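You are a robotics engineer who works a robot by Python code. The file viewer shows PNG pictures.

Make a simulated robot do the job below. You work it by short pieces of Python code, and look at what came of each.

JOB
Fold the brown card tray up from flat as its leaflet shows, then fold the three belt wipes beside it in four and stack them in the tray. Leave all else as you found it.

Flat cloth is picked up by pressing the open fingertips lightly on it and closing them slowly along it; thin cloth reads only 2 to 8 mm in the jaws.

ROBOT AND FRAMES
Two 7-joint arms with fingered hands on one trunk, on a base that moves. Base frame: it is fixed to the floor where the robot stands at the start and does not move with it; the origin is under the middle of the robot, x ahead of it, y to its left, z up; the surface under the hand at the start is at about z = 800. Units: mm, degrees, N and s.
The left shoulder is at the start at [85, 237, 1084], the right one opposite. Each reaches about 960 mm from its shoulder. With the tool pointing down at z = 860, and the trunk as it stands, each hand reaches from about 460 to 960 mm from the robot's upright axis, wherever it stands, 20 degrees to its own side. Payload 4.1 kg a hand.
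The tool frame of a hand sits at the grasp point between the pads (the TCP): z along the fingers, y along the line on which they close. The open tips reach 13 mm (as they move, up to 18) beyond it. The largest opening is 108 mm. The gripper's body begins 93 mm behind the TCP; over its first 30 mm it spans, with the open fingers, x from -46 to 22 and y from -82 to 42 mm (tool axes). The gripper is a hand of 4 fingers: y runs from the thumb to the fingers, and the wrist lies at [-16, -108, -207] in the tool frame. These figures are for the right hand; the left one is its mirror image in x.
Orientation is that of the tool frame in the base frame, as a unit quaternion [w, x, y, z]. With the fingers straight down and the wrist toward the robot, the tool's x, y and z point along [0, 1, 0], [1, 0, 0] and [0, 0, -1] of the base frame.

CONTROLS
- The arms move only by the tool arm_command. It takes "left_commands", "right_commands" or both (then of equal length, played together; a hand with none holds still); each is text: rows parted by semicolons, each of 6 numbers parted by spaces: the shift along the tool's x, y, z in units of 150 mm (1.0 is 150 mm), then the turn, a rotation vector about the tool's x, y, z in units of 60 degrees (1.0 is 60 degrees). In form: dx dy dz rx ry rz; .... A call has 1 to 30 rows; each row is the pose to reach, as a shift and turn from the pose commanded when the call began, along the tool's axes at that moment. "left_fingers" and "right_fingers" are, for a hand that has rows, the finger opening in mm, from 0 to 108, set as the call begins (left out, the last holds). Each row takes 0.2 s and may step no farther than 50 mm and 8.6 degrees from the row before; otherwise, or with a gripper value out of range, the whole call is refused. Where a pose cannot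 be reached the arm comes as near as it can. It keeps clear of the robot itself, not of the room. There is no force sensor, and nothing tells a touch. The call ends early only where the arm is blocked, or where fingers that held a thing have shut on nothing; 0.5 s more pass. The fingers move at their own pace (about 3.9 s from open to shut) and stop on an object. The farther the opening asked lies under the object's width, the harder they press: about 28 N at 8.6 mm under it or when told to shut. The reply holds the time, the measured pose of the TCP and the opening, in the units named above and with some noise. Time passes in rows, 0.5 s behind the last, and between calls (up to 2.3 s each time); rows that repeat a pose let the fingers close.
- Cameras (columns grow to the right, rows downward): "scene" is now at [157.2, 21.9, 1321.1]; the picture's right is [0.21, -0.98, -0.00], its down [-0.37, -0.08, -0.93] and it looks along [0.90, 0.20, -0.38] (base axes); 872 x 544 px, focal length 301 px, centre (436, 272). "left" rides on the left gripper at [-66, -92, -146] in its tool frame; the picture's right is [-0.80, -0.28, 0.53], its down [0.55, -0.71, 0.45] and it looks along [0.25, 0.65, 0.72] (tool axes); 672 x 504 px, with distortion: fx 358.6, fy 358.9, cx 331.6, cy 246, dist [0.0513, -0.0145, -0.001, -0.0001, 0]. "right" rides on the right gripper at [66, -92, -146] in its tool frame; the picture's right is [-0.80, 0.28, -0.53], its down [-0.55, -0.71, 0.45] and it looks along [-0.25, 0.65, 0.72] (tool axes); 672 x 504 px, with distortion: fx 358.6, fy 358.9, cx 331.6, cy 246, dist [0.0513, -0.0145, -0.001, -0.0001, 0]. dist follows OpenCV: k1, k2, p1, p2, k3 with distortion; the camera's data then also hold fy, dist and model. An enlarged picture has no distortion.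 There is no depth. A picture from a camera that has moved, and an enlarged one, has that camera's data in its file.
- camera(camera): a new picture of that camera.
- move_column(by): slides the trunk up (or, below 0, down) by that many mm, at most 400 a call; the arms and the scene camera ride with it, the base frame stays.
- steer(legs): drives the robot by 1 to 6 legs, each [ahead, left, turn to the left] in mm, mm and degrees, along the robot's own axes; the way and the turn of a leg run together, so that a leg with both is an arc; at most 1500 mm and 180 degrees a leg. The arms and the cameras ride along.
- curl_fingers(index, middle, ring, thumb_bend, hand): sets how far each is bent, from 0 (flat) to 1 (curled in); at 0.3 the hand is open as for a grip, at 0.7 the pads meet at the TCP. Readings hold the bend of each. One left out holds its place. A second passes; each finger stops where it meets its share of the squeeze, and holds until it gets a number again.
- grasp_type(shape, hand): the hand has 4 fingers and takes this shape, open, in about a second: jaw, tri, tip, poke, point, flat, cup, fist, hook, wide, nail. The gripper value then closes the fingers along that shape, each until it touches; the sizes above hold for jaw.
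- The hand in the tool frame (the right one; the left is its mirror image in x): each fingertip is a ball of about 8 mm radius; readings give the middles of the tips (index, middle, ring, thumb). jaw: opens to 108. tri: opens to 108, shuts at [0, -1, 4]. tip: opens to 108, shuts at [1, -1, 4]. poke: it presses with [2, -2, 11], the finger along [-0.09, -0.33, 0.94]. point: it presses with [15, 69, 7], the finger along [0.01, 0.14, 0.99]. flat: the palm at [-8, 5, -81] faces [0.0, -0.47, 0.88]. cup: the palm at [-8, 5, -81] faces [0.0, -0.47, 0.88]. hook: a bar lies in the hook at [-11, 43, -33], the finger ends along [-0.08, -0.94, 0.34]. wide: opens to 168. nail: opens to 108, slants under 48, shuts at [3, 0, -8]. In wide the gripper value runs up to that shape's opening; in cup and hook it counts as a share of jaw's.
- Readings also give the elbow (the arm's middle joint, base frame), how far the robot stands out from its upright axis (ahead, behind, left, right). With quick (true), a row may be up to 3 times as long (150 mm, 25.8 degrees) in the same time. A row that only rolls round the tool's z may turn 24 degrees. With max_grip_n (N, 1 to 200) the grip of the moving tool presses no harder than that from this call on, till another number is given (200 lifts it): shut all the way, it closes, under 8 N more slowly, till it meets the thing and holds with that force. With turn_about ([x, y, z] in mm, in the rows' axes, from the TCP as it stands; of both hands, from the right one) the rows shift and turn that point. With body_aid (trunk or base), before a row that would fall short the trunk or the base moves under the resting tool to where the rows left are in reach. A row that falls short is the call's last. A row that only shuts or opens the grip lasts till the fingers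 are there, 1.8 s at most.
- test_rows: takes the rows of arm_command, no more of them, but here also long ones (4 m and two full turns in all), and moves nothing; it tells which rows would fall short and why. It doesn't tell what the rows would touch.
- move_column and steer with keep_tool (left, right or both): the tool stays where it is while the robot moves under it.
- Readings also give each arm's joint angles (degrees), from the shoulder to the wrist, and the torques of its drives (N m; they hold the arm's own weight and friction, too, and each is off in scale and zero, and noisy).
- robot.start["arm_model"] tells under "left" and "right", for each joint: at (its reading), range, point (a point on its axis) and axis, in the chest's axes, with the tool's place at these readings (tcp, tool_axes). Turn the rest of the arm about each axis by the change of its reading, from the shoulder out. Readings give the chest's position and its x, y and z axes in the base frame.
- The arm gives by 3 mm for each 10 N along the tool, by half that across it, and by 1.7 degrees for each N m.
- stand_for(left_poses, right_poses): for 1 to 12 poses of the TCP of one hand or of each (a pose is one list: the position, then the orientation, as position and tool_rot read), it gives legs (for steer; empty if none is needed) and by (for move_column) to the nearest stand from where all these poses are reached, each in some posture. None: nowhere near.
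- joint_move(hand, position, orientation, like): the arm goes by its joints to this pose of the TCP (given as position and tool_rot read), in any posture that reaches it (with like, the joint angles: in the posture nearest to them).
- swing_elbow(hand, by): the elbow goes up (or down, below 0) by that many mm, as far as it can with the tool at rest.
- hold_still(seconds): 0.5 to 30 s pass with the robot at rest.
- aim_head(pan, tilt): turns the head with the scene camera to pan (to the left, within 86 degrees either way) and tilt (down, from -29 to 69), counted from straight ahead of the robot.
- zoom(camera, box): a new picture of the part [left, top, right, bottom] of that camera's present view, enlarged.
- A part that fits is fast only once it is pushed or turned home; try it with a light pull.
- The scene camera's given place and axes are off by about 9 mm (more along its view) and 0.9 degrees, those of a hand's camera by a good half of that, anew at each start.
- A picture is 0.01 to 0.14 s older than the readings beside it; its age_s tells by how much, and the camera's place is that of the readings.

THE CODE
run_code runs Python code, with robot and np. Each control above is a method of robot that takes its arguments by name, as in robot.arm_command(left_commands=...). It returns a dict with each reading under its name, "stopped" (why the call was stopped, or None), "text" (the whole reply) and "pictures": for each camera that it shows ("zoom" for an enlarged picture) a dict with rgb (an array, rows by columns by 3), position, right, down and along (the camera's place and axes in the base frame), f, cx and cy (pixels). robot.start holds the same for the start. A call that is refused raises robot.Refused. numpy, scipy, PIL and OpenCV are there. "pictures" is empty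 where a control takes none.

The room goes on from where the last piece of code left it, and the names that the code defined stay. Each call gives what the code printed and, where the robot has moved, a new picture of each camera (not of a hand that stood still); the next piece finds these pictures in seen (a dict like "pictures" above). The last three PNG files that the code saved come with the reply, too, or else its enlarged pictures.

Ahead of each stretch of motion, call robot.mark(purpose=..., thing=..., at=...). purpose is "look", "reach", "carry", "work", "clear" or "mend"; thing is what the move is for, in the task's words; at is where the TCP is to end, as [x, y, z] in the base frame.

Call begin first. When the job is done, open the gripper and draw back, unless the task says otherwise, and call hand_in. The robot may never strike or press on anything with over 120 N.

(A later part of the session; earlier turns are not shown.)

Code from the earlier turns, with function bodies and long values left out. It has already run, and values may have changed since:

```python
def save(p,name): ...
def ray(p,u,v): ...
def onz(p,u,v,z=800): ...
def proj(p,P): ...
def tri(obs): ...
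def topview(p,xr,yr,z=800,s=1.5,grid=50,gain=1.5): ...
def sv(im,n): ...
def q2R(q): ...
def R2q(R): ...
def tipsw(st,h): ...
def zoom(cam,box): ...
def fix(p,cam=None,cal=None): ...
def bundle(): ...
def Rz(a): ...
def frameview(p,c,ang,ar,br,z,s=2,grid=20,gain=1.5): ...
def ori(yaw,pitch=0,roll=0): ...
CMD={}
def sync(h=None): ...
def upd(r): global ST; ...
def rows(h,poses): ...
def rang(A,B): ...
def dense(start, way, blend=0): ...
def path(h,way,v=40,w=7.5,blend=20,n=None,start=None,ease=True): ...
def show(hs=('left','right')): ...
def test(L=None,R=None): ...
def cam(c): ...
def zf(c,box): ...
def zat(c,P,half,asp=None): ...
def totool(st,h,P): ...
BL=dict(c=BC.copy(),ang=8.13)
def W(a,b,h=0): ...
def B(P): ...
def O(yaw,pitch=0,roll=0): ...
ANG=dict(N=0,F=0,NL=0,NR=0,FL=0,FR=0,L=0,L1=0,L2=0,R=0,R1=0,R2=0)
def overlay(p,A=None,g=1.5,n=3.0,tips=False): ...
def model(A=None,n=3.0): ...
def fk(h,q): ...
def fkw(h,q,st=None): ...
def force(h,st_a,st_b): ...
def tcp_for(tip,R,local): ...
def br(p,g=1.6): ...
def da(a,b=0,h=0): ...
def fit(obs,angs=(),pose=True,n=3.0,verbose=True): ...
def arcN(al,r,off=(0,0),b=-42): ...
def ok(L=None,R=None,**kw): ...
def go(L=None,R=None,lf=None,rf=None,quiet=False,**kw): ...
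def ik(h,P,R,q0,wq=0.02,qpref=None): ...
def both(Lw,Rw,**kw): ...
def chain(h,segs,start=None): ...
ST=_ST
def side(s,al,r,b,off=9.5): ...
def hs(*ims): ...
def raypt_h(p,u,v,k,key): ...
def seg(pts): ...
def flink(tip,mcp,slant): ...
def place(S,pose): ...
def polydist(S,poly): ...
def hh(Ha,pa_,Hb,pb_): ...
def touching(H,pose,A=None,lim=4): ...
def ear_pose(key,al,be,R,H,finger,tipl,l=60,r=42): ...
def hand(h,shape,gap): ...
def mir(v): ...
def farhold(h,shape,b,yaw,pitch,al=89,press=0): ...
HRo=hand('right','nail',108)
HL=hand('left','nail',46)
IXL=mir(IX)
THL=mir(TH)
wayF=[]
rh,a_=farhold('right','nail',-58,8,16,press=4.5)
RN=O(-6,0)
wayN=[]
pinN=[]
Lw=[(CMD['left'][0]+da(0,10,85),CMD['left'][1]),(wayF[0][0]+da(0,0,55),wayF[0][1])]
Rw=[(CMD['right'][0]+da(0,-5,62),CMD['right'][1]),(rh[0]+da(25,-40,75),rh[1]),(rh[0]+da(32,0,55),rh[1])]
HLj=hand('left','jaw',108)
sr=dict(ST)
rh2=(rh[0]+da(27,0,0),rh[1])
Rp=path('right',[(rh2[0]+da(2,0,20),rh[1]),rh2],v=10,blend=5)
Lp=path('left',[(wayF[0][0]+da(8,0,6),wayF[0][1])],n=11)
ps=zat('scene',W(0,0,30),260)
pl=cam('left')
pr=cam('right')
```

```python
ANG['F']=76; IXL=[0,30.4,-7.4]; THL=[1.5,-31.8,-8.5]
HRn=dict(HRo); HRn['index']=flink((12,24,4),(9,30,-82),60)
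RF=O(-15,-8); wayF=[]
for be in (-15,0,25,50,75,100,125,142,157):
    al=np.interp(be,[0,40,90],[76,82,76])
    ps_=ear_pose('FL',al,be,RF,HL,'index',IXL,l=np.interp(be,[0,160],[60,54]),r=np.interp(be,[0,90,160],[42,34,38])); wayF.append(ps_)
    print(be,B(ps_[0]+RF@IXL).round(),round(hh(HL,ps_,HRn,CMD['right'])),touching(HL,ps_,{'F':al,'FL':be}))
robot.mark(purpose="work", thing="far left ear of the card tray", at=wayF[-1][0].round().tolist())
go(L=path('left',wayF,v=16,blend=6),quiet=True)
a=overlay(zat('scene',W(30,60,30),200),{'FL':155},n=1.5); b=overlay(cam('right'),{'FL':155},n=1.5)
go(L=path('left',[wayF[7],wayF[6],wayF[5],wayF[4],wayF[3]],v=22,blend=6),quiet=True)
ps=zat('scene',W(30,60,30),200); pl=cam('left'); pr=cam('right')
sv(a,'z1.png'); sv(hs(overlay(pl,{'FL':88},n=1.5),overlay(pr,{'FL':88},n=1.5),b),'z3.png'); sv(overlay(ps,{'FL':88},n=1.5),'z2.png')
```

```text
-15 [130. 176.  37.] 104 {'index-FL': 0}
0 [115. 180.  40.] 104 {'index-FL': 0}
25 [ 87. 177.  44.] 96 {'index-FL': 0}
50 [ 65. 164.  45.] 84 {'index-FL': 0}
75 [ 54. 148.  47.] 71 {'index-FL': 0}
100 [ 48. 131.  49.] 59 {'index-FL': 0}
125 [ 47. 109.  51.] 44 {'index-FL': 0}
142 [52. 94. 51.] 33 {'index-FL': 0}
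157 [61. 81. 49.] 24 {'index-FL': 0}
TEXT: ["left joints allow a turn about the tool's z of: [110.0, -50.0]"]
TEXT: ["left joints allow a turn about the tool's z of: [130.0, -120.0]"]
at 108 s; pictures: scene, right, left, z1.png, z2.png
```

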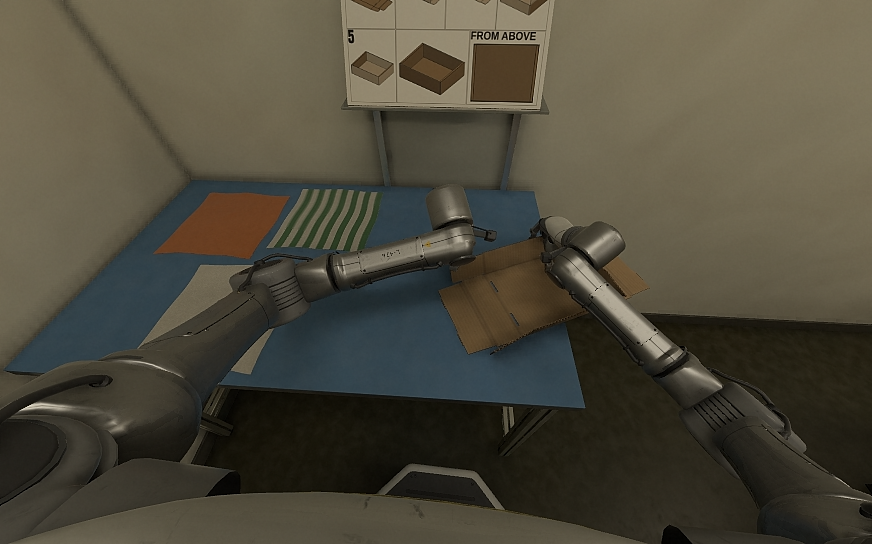

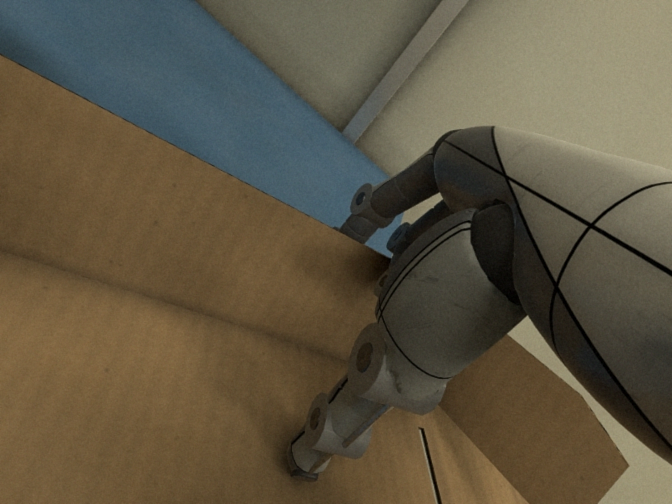

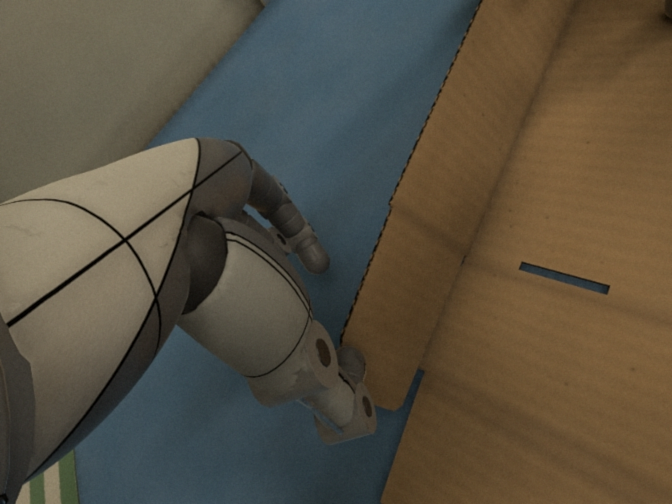

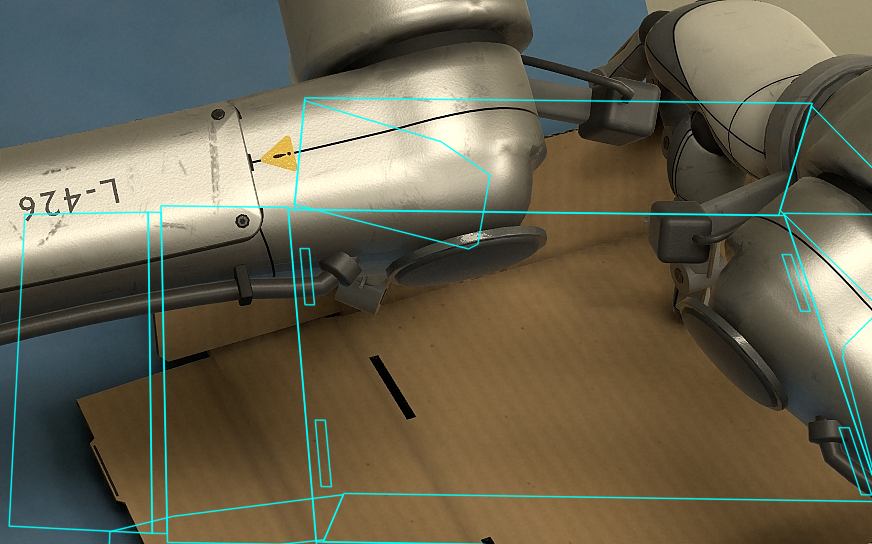

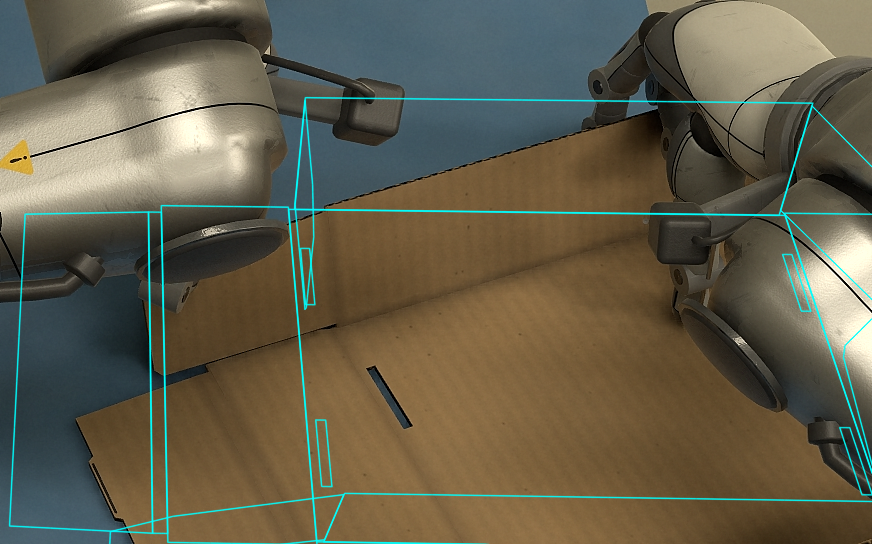

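```python
BL0=dict(BL); BL['ang']=36; BL['c']=np.array([690,-295.])
p2=zat('scene',W(0,0,30),320)
fit([(ps,'slotL1','c',389,397),(ps,'L2',1,77,419),(pl,'slotL1','c',565,278),(pl,'F',1,391,204,1.5),(ps,'F',1,325,207,1.5)],['F'])
sv(overlay(p2,n=1.5,tips=True),'z2.png'); sv(hs(overlay(pl,n=1.5),overlay(pr,n=1.5)),'z3.png')
print(B(tipsw(ST,'right')).round(1),B(tipsw(ST,'left')).round(1)); show(); print(force('right',sr,ST))
def edge_d(P): return (P[0]-427)*(-0.179)+(P[1]+411)*0.984
print('centre from edge',edge_d(BL['c']))
```

```text
BL [ 698.7 -328.1] 34.88 {'F': np.float64(64.5)} res mm [ 0.  -0.1 -0.9  0.3  0.2 -0.3  0.3 -0.2 -0.  -0.5]
[[122.8 -34.7  31.1]
 [ 85.7 -47.2  75.8]
 [ 78.5 -63.8  84.8]
 [ 44.  -36.3  10.4]] [[160.2 157.7  45.2]
 [142.8 182.5  92.2]
 [151.7 199.  102.3]
 [112.  198.2  55.5]]
left pos [ 707.8 -104.8  841.6] err [-0.7  0.6 -0.1] aerr 0.3 gap 47.1 q [51.5, 22.5, -59.1, 97.3, 30.5, -85.2, 61.8] elb [414.0, 174.0, 1003.0]
   tips [[-0.8, 31.4, -8.1], [8.4, -3.8, -50.5], [26.9, -8.2, -60.1], [2.0, -32.3, -9.4]] tq [20.76, 2.29, 8.29, 5.63, -1.43, 0.4, 0.11]
right pos [ 811.1 -302.6  829. ] err [-0.1 -0.1  2.4] aerr 0.5 gap 66.5 q [27.2, 33.8, -33.7, 99.1, 15.5, -55.3, 35.5] elb [395.0, -570.0, 933.0]
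   tips [[12.3, 13.5, 1.5], [-9.0, -6.3, -50.3], [-26.9, -6.7, -59.7], [-8.5, -65.3, 1.2]] tq [14.69, 6.15, 7.42, 4.08, -1.41, 0.24, 0.39]
[ 1.7 -1.3  3.3]
centre from edge 32.97883178553228
at 108 s; pictures: z2.png, z3.png
```

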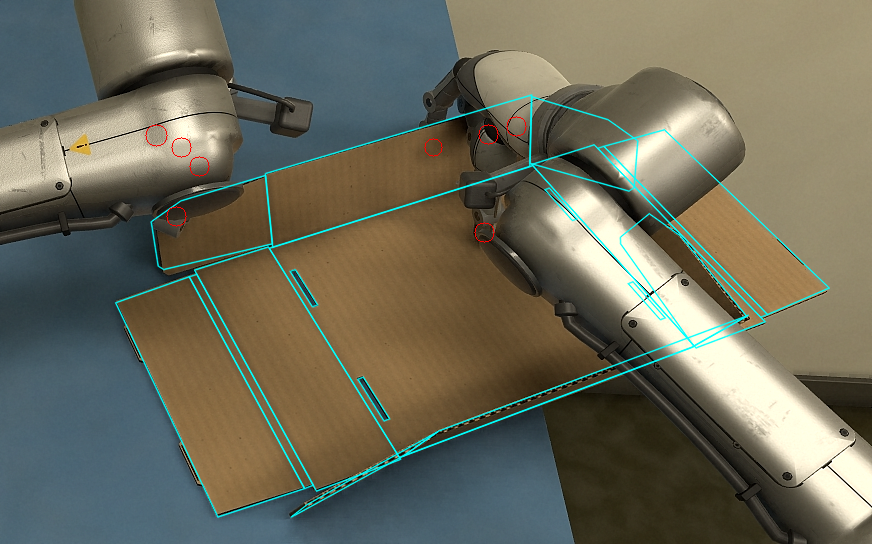

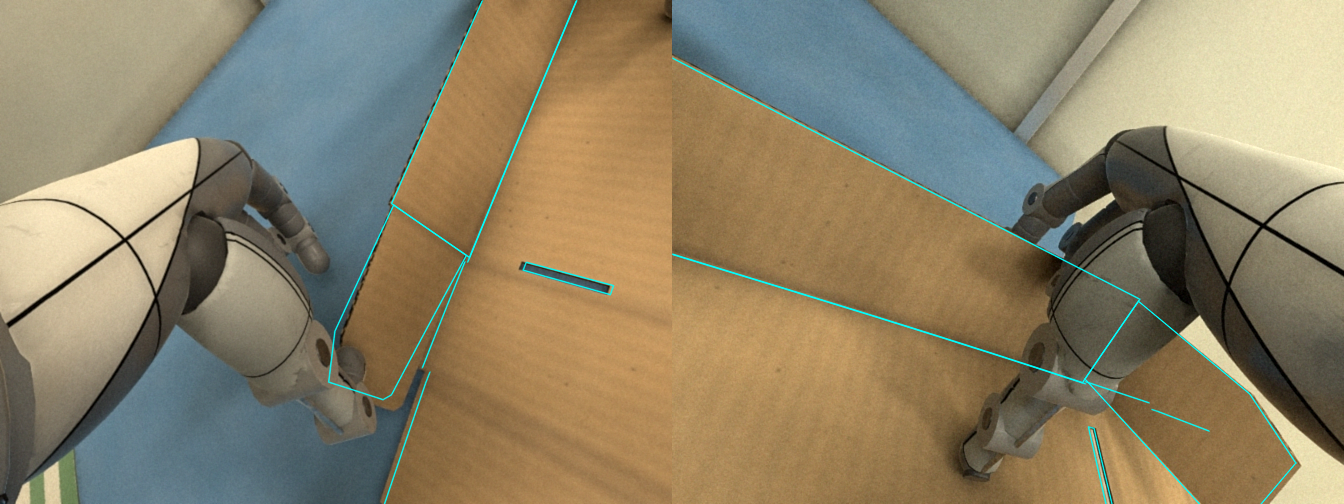

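```python
ANG['FL']=-2
HRj=hand('right','jaw',36); HRj8=hand('right','jaw',108)
RP=O(0,-15); pin0=tcp_for(W(96.8+41*np.cos(np.radians(66)),-8,1.5+41*np.sin(np.radians(66))),RP,[0,0,3.5])
print(touching(HRj,pin0),touching(hand('right','jaw',3),pin0))
BLnow=dict(BL); TGT=dict(c=np.array([705,-183.]),ang=8.0)
BL.update(TGT); lwait=tcp_for(W(140,180,105),O(-15,-8),IXL); BL.update(BLnow)
robot.mark(purpose="mend", thing="brown card tray", at=pin0[0].round().tolist())
Lw=[(CMD['left'][0]+[0,0,55],CMD['left'][1]),lwait]
Rw=[(CMD['right'][0]+da(8,0,30),CMD['right'][1]),(pin0[0]+da(5,0,55),RP)]
Lp,Rp=both(Lw,Rw,v=25,blend=14)
print([touching(HL,a) for a in Lp]); print([touching(HRn,a) for a in Rp]); print(ok(Lp,Rp), touching(HRj8,Rp[-1]))
```

```text
{} {'index-F': -1, 'middle-F': -1, 'ring-F': -2, 'thumb-F': 0}
[{}, {}, {}, {}, {}, {}, {}, {}, {}]
[{}, {}, {}, {}, {}, {}, {}, {}, {}]
(True, ['every row is in reach']) {}
at 108 s; pictures: scene
```

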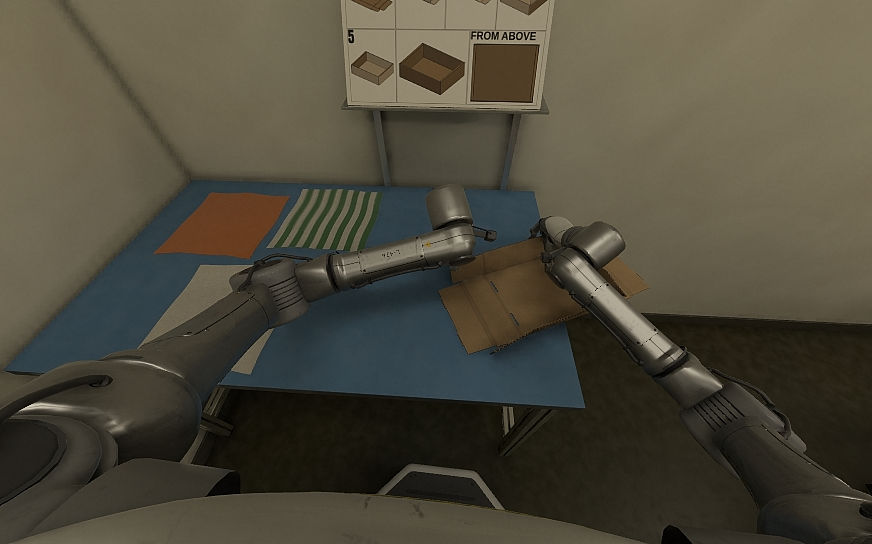

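```python
Rw=[(CMD['right'][0]+da(18,0,16),CMD['right'][1]),(pin0[0]+da(5,0,55),RP)]
Lp,Rp=both(Lw,Rw,v=25,blend=8)
go(Lp,Rp,quiet=True)
upd(robot.grasp_type(shape="jaw",hand="right"))
ps=zat('scene',W(0,0,30),320); pl=cam('left'); pr=cam('right')
sv(overlay(ps,n=1.5),'z2.png'); sv(hs(overlay(pl,n=1.5),overlay(pr,n=1.5)),'z3.png')
```

```text
TEXT: ["left joints allow a turn about the tool's z of: [80.0, -100.0]", "right joints allow a turn about the tool's z of: [130.0, -70.0]"]
at 111 s; pictures: scene, right, left, z2.png, z3.png
```

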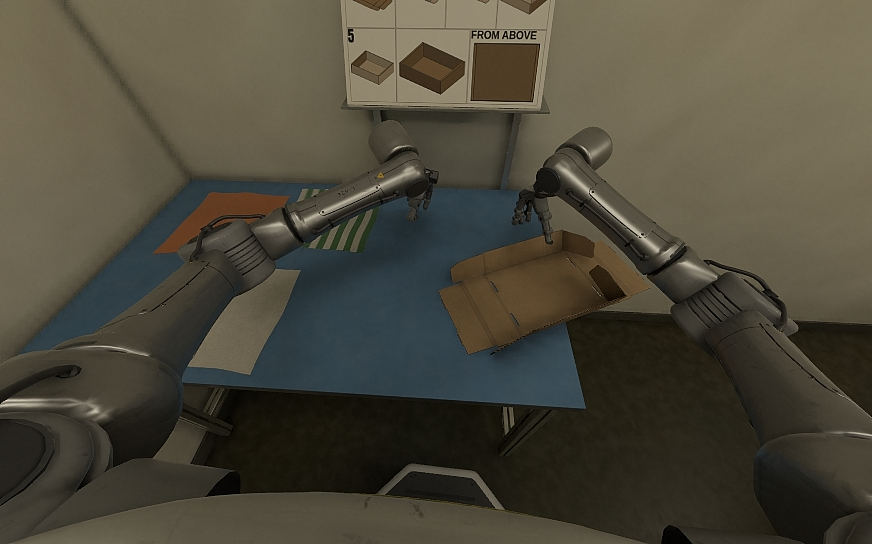

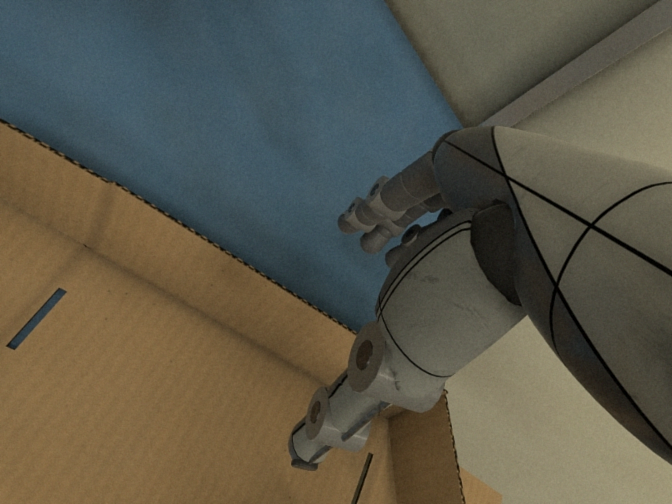

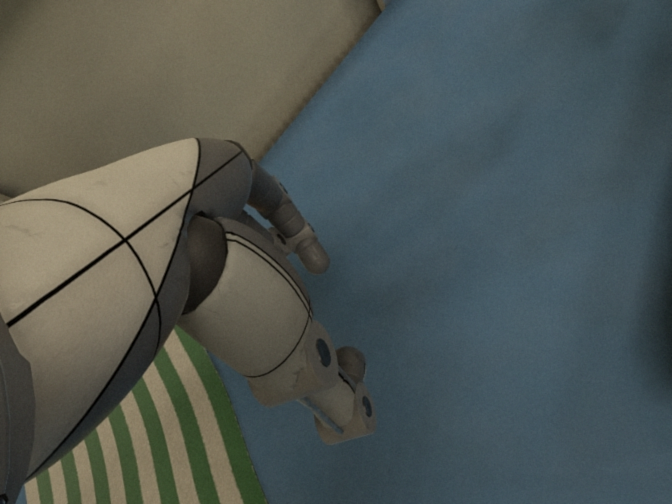

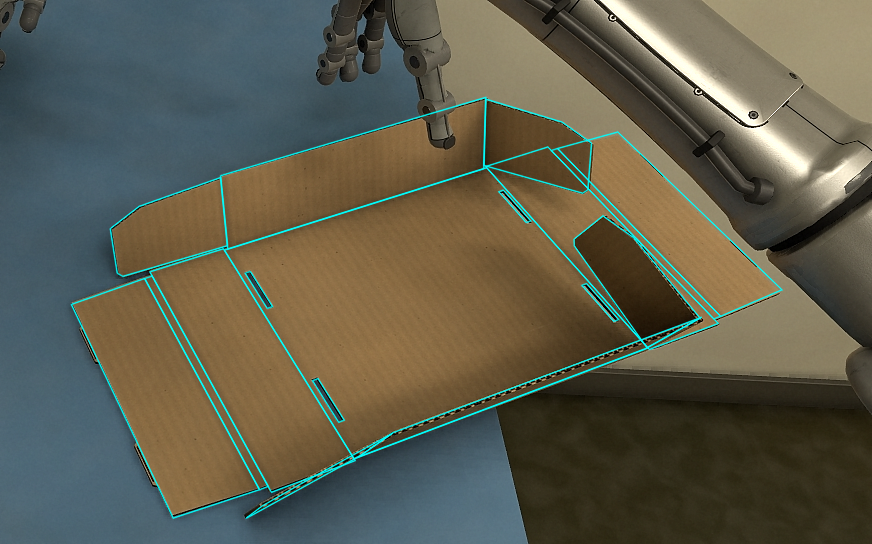

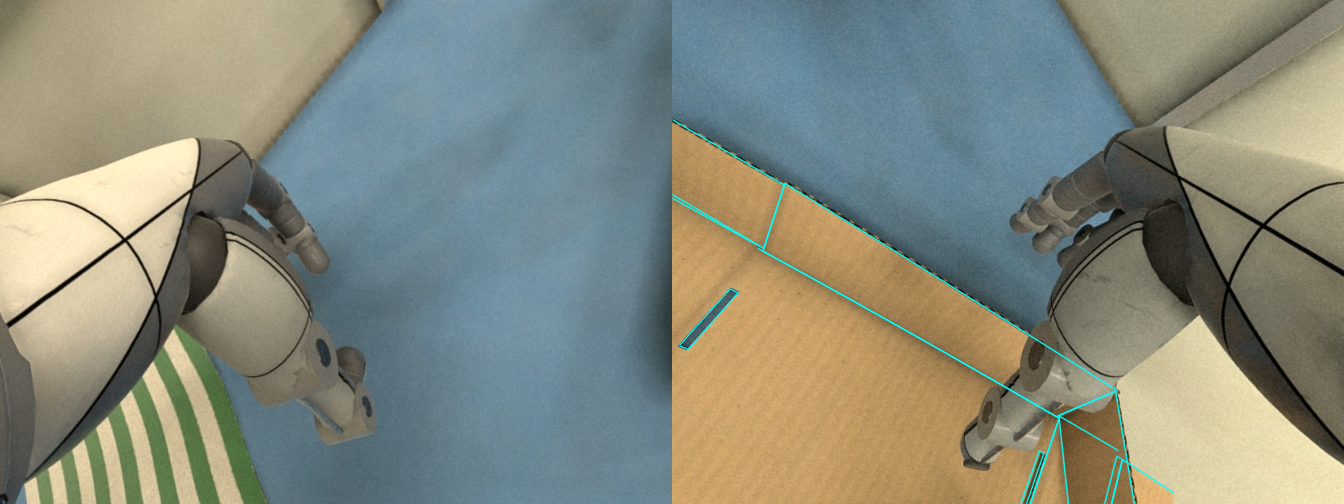

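```python
bp=-52
pin0=tcp_for(W(96.8+41*np.cos(np.radians(65)),bp,1.5+41*np.sin(np.radians(65))),RP,[0,0,3.5])
BLnow=dict(BL); BL.update(TGT)
pin1=tcp_for(W(96.8+41*np.cos(np.radians(84)),bp,1.5+41*np.sin(np.radians(84))),O(0,2),[0,0,3.5])
HR0=hand('right','jaw',3)
for yw in (-15,-25,-35):
    ps_=ear_pose('FL',84,157,O(yw,-8),HL,'index',IXL,l=54,r=38); print(yw,hh(HL,ps_,HR0,pin1),touching(HL,ps_,{'F':84,'FL':157}))
print(hh(HL,CMD['left'],HR0,pin1))
BL.update(BLnow)
robot.mark(purpose="reach", thing="brown card tray", at=pin0[0].round().tolist())
Rp=path('right',[(pin0[0]+da(8,0,30),RP),pin0],n=9); Rp+=[Rp[-1]]*10
go(R=Rp,rf=0,max_grip_n=25)
sv(overlay(zat('scene',W(0,0,30),320),n=1.5),'z2.png'); sv(overlay(cam('right'),n=1.5),'z3.png')
```

```text
-15 21.079761416659892 {'index-FL': 0}
-25 35.795476138837444 {'index-FL': 0}
-35 49.902027316598804 {'index-FL': 0}
95.18581530734926
TEXT: ["right joints allow a turn about the tool's z of: [120.0, -60.0]"]
right pos [ 822.7 -304.5  842. ] err [-0.1  0.4 -0. ] aerr 0.3 gap 0.0 q [48.9, 35.1, -39.7, 81.4, 51.9, -78.1, 13.2] elb [499.0, -531.0, 1029.0]
   tips [[8.5, 3.6, 3.9], [-8.6, 3.9, 4.1], [-27.0, 4.2, -0.7], [1.0, -10.2, 3.1]] tq [23.28, 7.82, 9.2, 3.73, -1.63, 0.38, 0.29]
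at 115 s; pictures: scene, right, z2.png, z3.png
```

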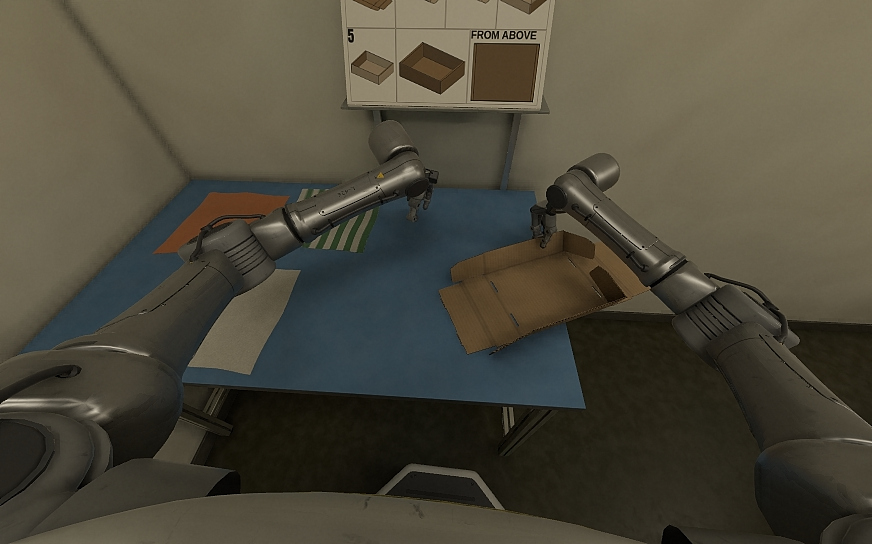

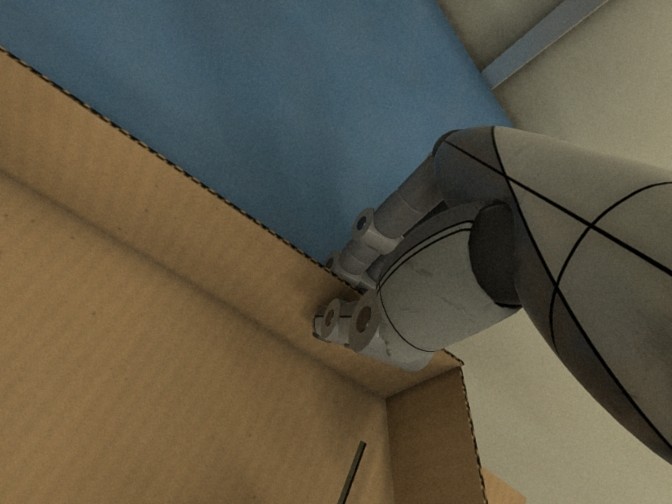

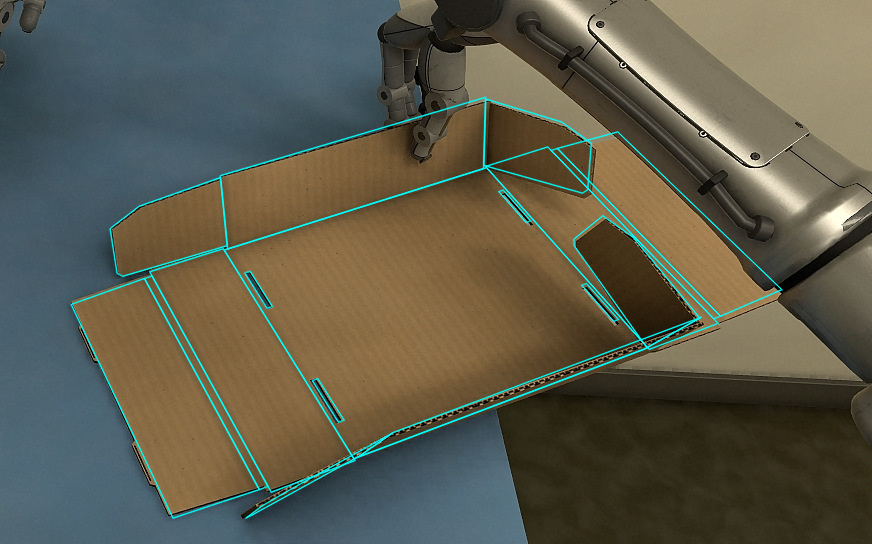

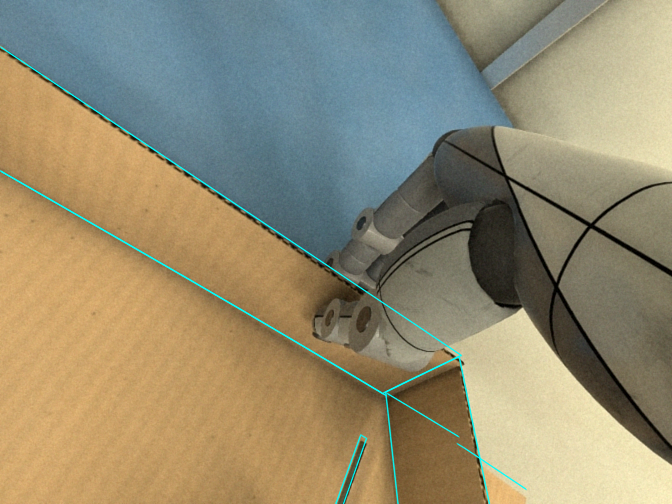

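```python
robot.mark(purpose="carry", thing="brown card tray", at=pin1[0].round().tolist())
Rp=path('right',[(pin1[0]+[0,0,1.5],pin1[1])],v=18,w=4)
Rp+=path('right',[(pin1[0]+[0,0,-3.5],pin1[1])],v=4,start=Rp[-1])
sr=dict(ST)
go(R=Rp)
BL.update(TGT); ANG['F']=82
ps=zat('scene',W(0,0,30),320); pl=cam('left'); pr=cam('right')
sv(overlay(ps,n=1.5),'z2.png'); sv(hs(overlay(pl,n=1.5),overlay(pr,n=1.5)),'z3.png'); print(force('right',sr,ST))
```

```text
TEXT: ["right joints allow a turn about the tool's z of: [110.0, -120.0]"]
right pos [ 812.6 -218.9  845.8] err [0.4 1.5 3.5] aerr 0.1 gap 0.0 q [41.8, 25.8, -42.2, 91.3, 17.2, -77.8, 51.8] elb [467.0, -489.0, 968.0]
   tips [[10.0, 2.6, 4.6], [-8.6, 3.9, 4.1], [-27.0, 4.2, -0.7], [1.0, -10.2, 3.1]] tq [17.96, 3.66, 6.88, 3.78, -1.02, 0.12, 0.38]
[ 2.3 -1.2  3.4]
at 118 s; pictures: scene, right, z2.png, z3.png
```

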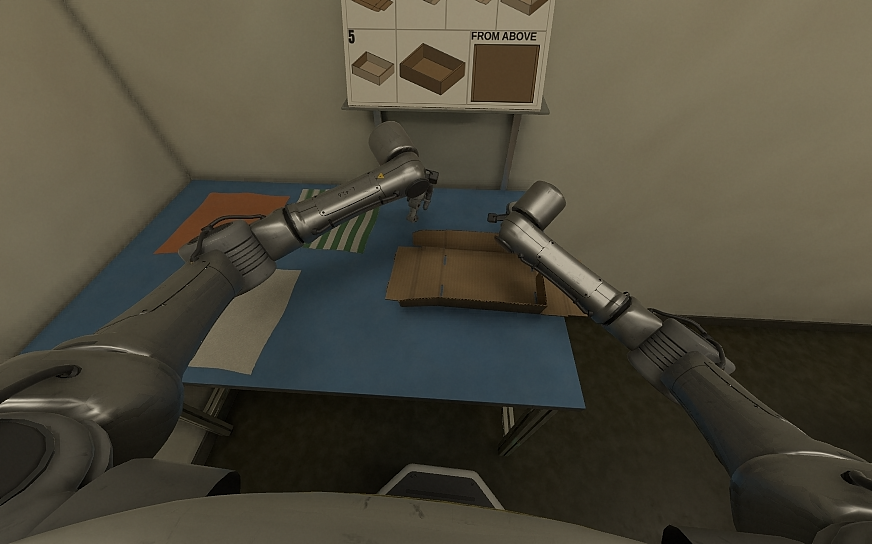

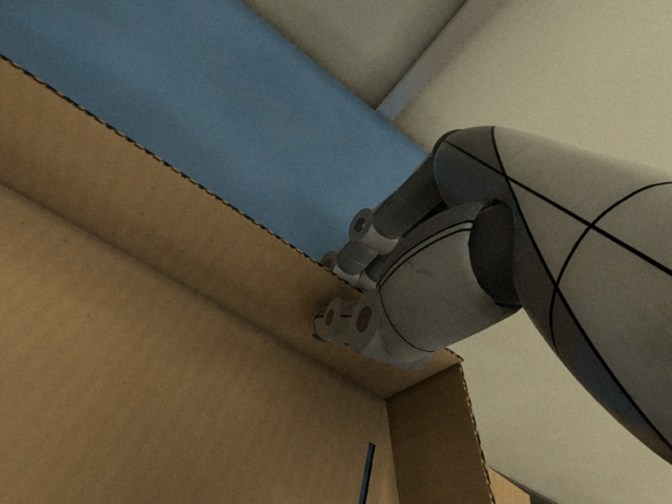

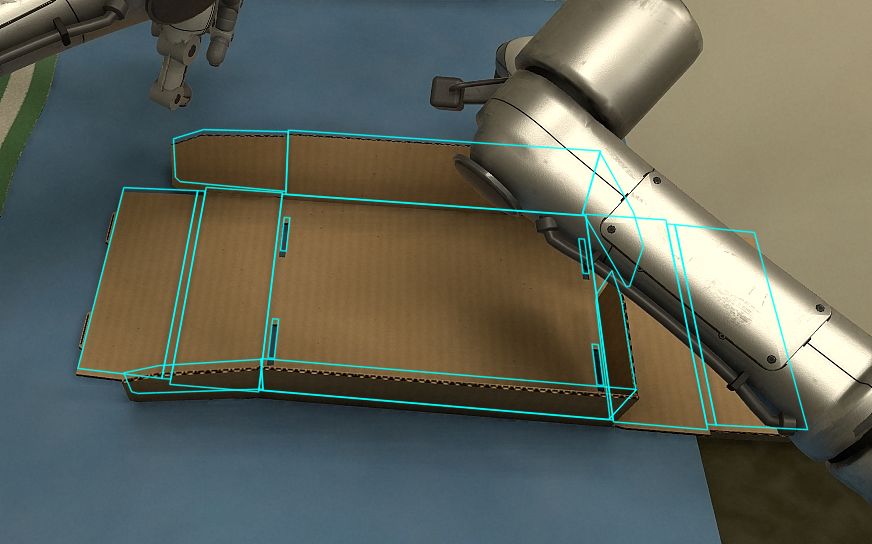

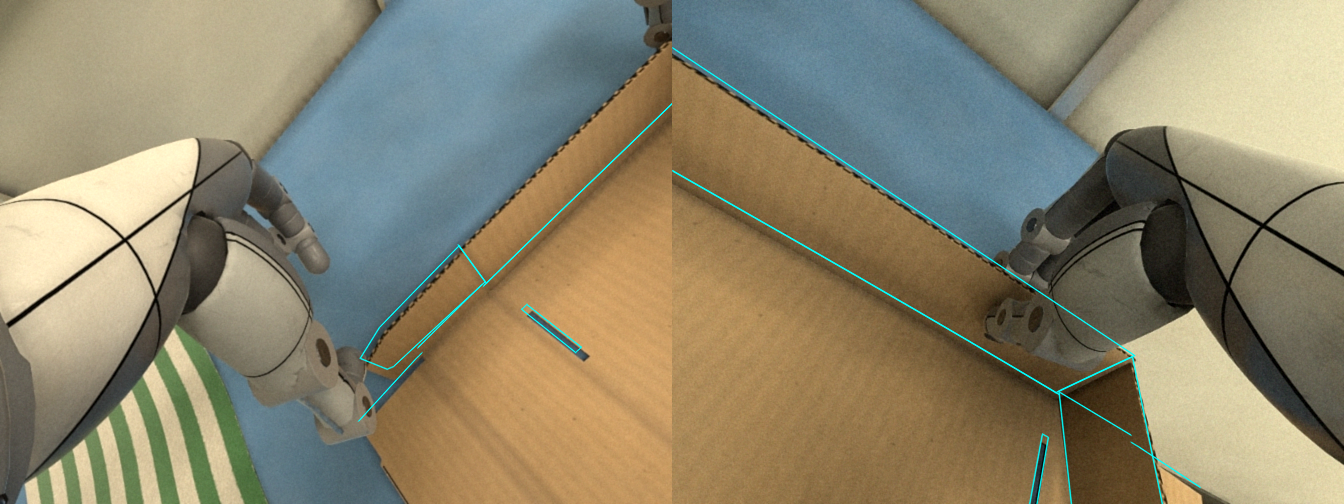

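```python
fit([(ps,'slotL1','c',284.5,240),(ps,'L2',2,76,374),(pl,'slotL1','c',559,335),(pl,'F',1,465,246,1.5),(pr,'F',2,463,363,1.5),(ps,'N',2,638,396,1.5),(ps,'N',1,262,368,1.5),(ps,'R',2,709,432)],['F','N'])
RF=O(-25,-8); wayF=[]
for be in (-22,0,25,50,75,100,125,142,157):
    ps_=ear_pose('FL',ANG['F'],be,RF,HL,'index',IXL,l=np.interp(be,[0,160],[62,54]),r=np.interp(be,[0,90,160],[42,36,39])); wayF.append(ps_)
    print(be,B(ps_[0]+RF@IXL).round(),round(hh(HL,ps_,HR0,CMD['right'])),touching(HL,ps_,{'FL':be}))
robot.mark(purpose="work", thing="far left ear of the card tray", at=wayF[-1][0].round().tolist())
Lp=chain('left',[([(wayF[0][0]+[0,0,25],RF),wayF[0]],dict(v=25,blend=8)),(wayF[1:4],dict(v=16,blend=6))])
Rp=path('right',[(CMD['right'][0]+[0,0,-2.5],CMD['right'][1])],v=2)
go(Lp,Rp,quiet=True); print(force('right',sr,ST))
sv(overlay(zat('scene',W(0,0,30),320),{'FL':50},n=1.5),'z2.png'); sv(hs(overlay(cam('left'),{'FL':50},n=1.5),overlay(cam('right'),{'FL':50},n=1.5)),'z3.png')
```

```text
BL [ 700.1 -183.9] 8.27 {'F': np.float64(81.6), 'N': np.float64(74.7)} res mm [ 0.1 -0.7  0.5  0.3 -0.3 -0.6 -0.1  2.5 -0.5 -0.4  0.4  0.5 -0.6 -0.6
  1.   1.3]
-22 [134. 174.  38.] 91 {'index-FL': 0}
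0 [111. 182.  42.] 99 {'index-FL': 0}
25 [ 85. 179.  44.] 102 {'index-FL': 0}
50 [ 63. 165.  46.] 97 {'index-FL': 0}
75 [ 51. 151.  46.] 91 {'index-FL': 0}
100 [ 42. 134.  46.] 82 {'index-FL': 0}
125 [ 41. 112.  48.] 68 {'index-FL': 0}
142 [46. 95. 48.] 53 {'index-FL': 0}
157 [55. 82. 47.] 38 {'index-FL': 0}
TEXT: ["left joints allow a turn about the tool's z of: [120.0, -70.0]", "right joints allow a turn about the tool's z of: [110.0, -120.0]"]
[2.6 0.2 5.6]
at 121 s; pictures: scene, left, z2.png, z3.png
```

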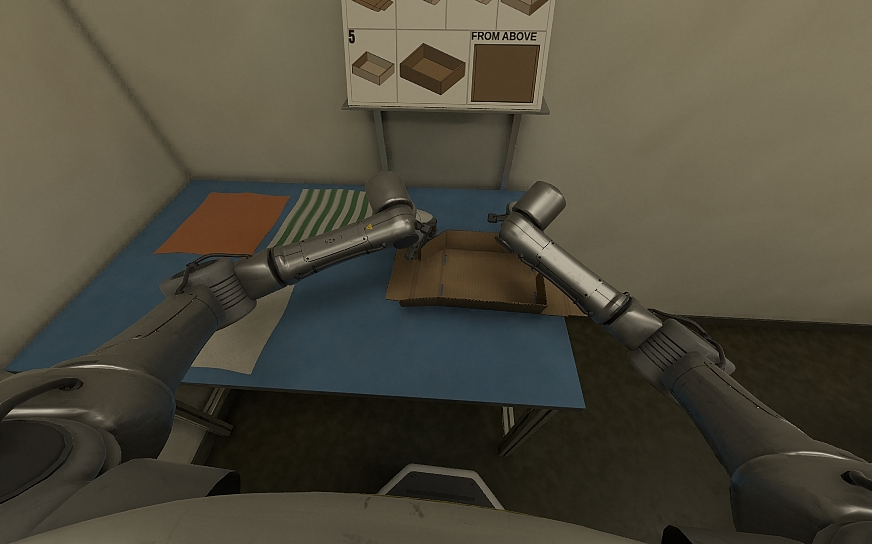

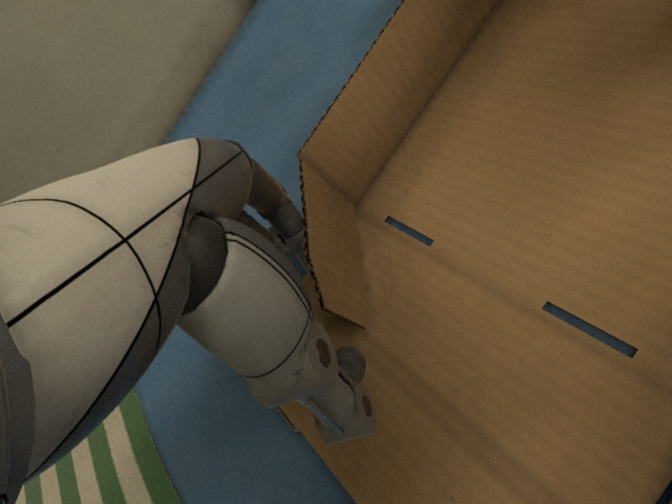

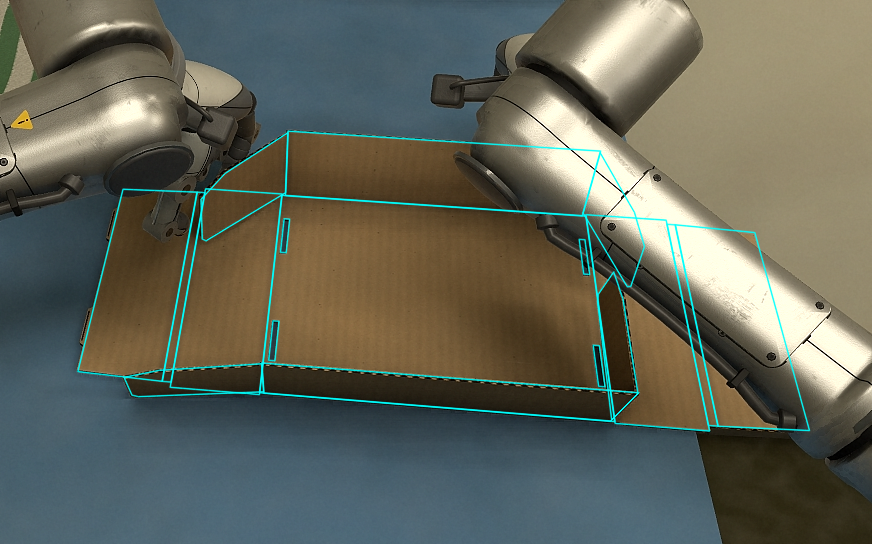

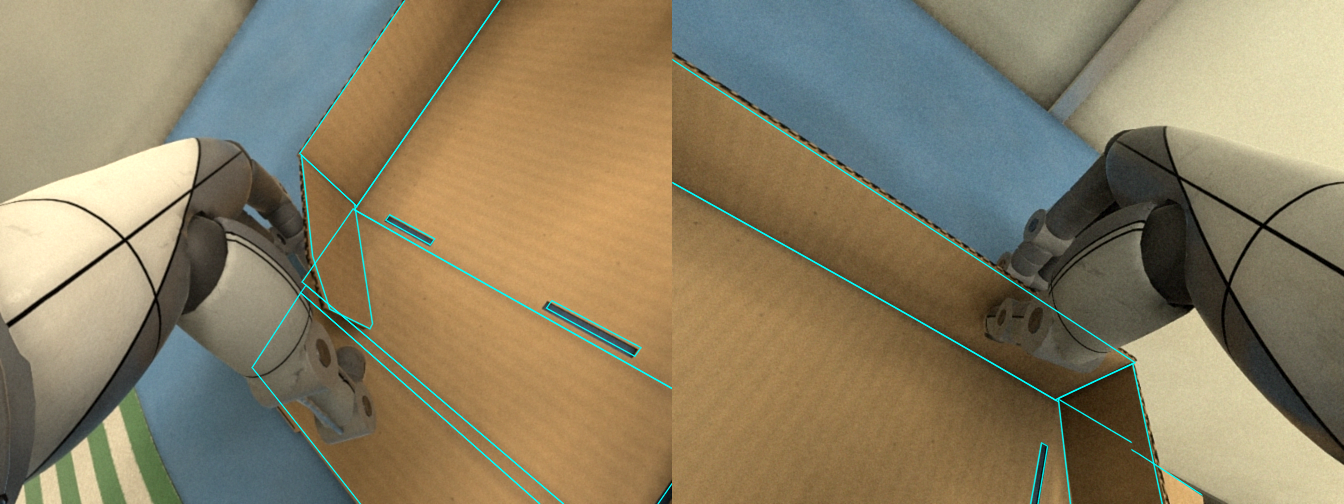

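```python
go(L=path('left',wayF[4:],v=16,blend=6),quiet=True)
a=overlay(zat('scene',W(30,60,30),200),{'FL':157},n=1.5)
go(L=path('left',[wayF[7],wayF[6],wayF[5],wayF[4],wayF[3]],v=22,blend=6),quiet=True)
ANG['FL']=88
ps=zat('scene',W(30,60,30),200); pl=cam('left'); pr=cam('right')
sv(a,'z1.png'); sv(overlay(ps,n=1.5),'z2.png'); sv(hs(overlay(pl,n=1.5),overlay(pr,n=1.5)),'z3.png')
RN=O(-6,0); wayN=[]
for be in (-25,0,25,50,75,100):
    al=np.interp(be,[0,50,100],[75,84,78])
    wayN.append(ear_pose('NL',al,be,RN,HL,'index',IXL,l=np.interp(be,[0,50,100],[58,52,44]),r=np.interp(be,[0,90],[42,34])))
pinN=[]
for f in np.linspace(0,1,7)[1:]:
    g=46+(19-46)*f; th0=B(wayN[-1][0]+RN@THL); th=th0+(np.array([-110,86,42])-th0)*f
    pinN.append(tcp_for(W(*th),RN,[0.8,-g/2-7.8,-8.6]))
print(hh(hand('left','nail',22),pinN[-1],HR0,CMD['right']))
Lp=chain('left',[([(CMD['left'][0]+da(-10,6,40),CMD['left'][1]),(wayN[0][0]+da(0,0,48),RN),wayN[0]],dict(v=32,blend=14)),(wayN[1:],dict(v=16,blend=6))])
print(len(Lp),ok(L=Lp+pinN)); print([touching(HL,p_) for p_ in Lp[:12]])
```

```text
TEXT: ["left joints allow a turn about the tool's z of: [110.0, -20.0]"]
TEXT: ["left joints allow a turn about the tool's z of: [120.0, -70.0]"]
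74.7571895078744
22 (True, ['every row is in reach'])
[{}, {}, {}, {}, {}, {}, {}, {}, {}, {}, {}, {}]
at 125 s; pictures: scene, z1.png, z2.png, z3.png
```

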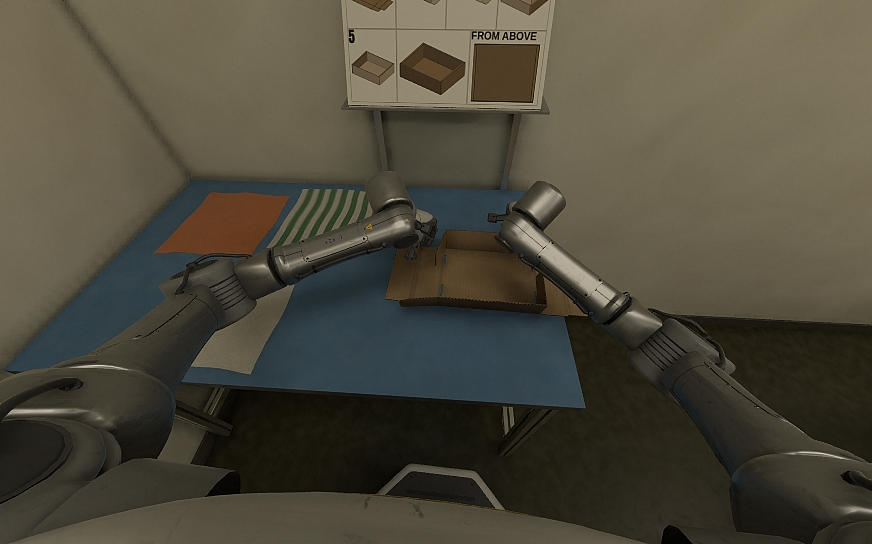

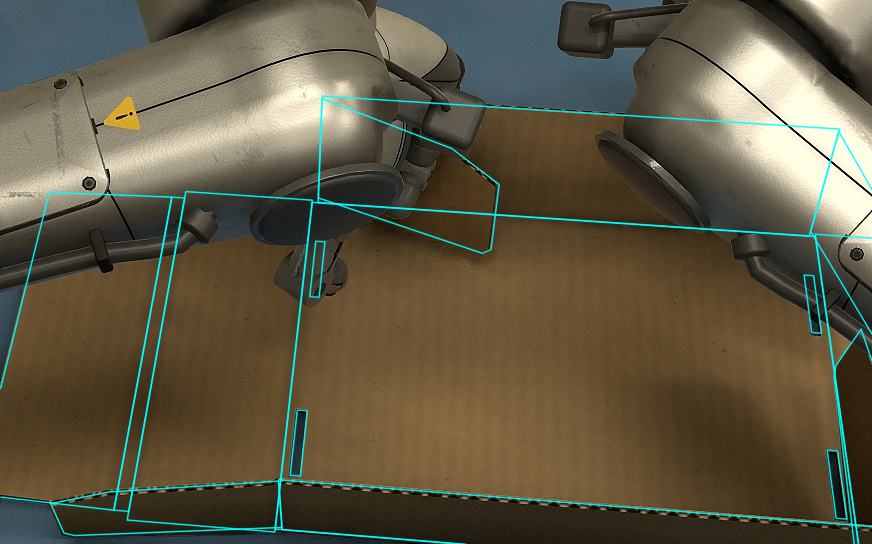

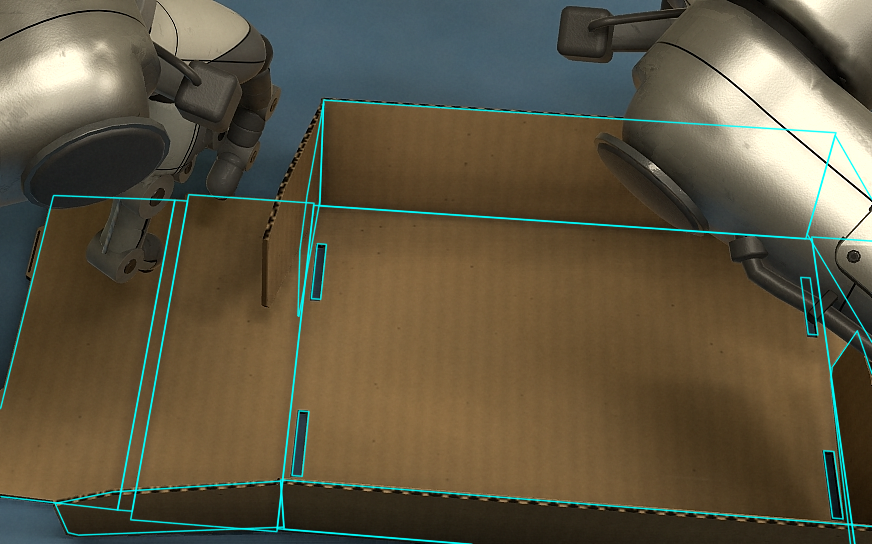

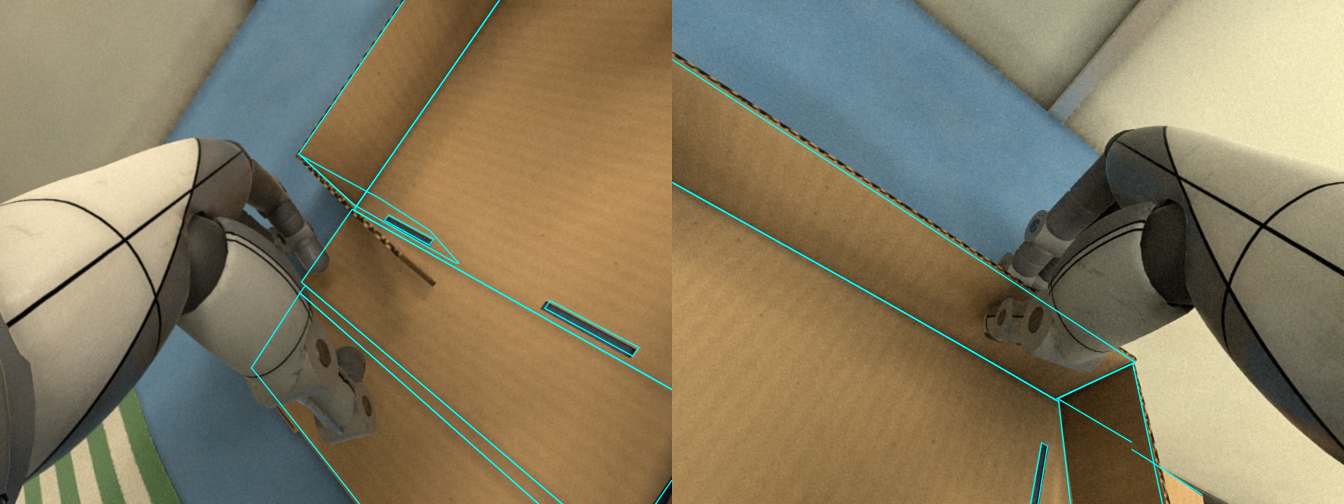

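```python
ANG['FL']=78
robot.mark(purpose="work", thing="near left ear of the card tray", at=pinN[-1][0].round().tolist())
go(L=Lp,quiet=True)
last=(pinN[-1][0]+da(4),RN)
go(L=pinN+[last,last,last],lf=15,max_grip_n=8)
a=overlay(zat('scene',W(-30,60,30),200),{'NL':158,'N':86},n=1.5)
robot.mark(purpose="clear", thing="near left ear of the card tray", at=wayN[3][0].round().tolist())
go(L=path('left',[pinN[2],wayN[5],wayN[4],wayN[3]],v=12,blend=6),lf=46,max_grip_n=200,quiet=True)
ANG['NL']=85
ps=zat('scene',W(-30,60,30),200); pl=cam('left'); pr=cam('right')
sv(a,'z1.png'); sv(overlay(ps,n=1.5),'z2.png'); sv(hs(overlay(pl,n=1.5),overlay(pr,n=1.5)),'z3.png')
```

```text
TEXT: ["left joints allow a turn about the tool's z of: [200.0, -30.0]"]
TEXT: ["left joints allow a turn about the tool's z of: [170.0, -30.0]"]
left pos [ 599.8 -113.2  834.1] err [-0.3  1.   0.7] aerr 0.4 gap 14.0 q [39.6, 24.0, -64.8, 117.9, 10.7, -96.2, 73.7] elb [352.0, 192.0, 943.0]
   tips [[-3.0, 11.7, -9.0], [9.3, -1.1, -62.6], [26.7, -5.2, -69.5], [-0.9, -14.2, -10.5]] tq [16.83, 1.12, 8.12, 7.08, -1.8, 0.68, 0.17]
TEXT: ["left joints allow a turn about the tool's z of: [270.0, -30.0]"]
at 135 s; pictures: scene, left, z1.png, z2.png, z3.png
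```

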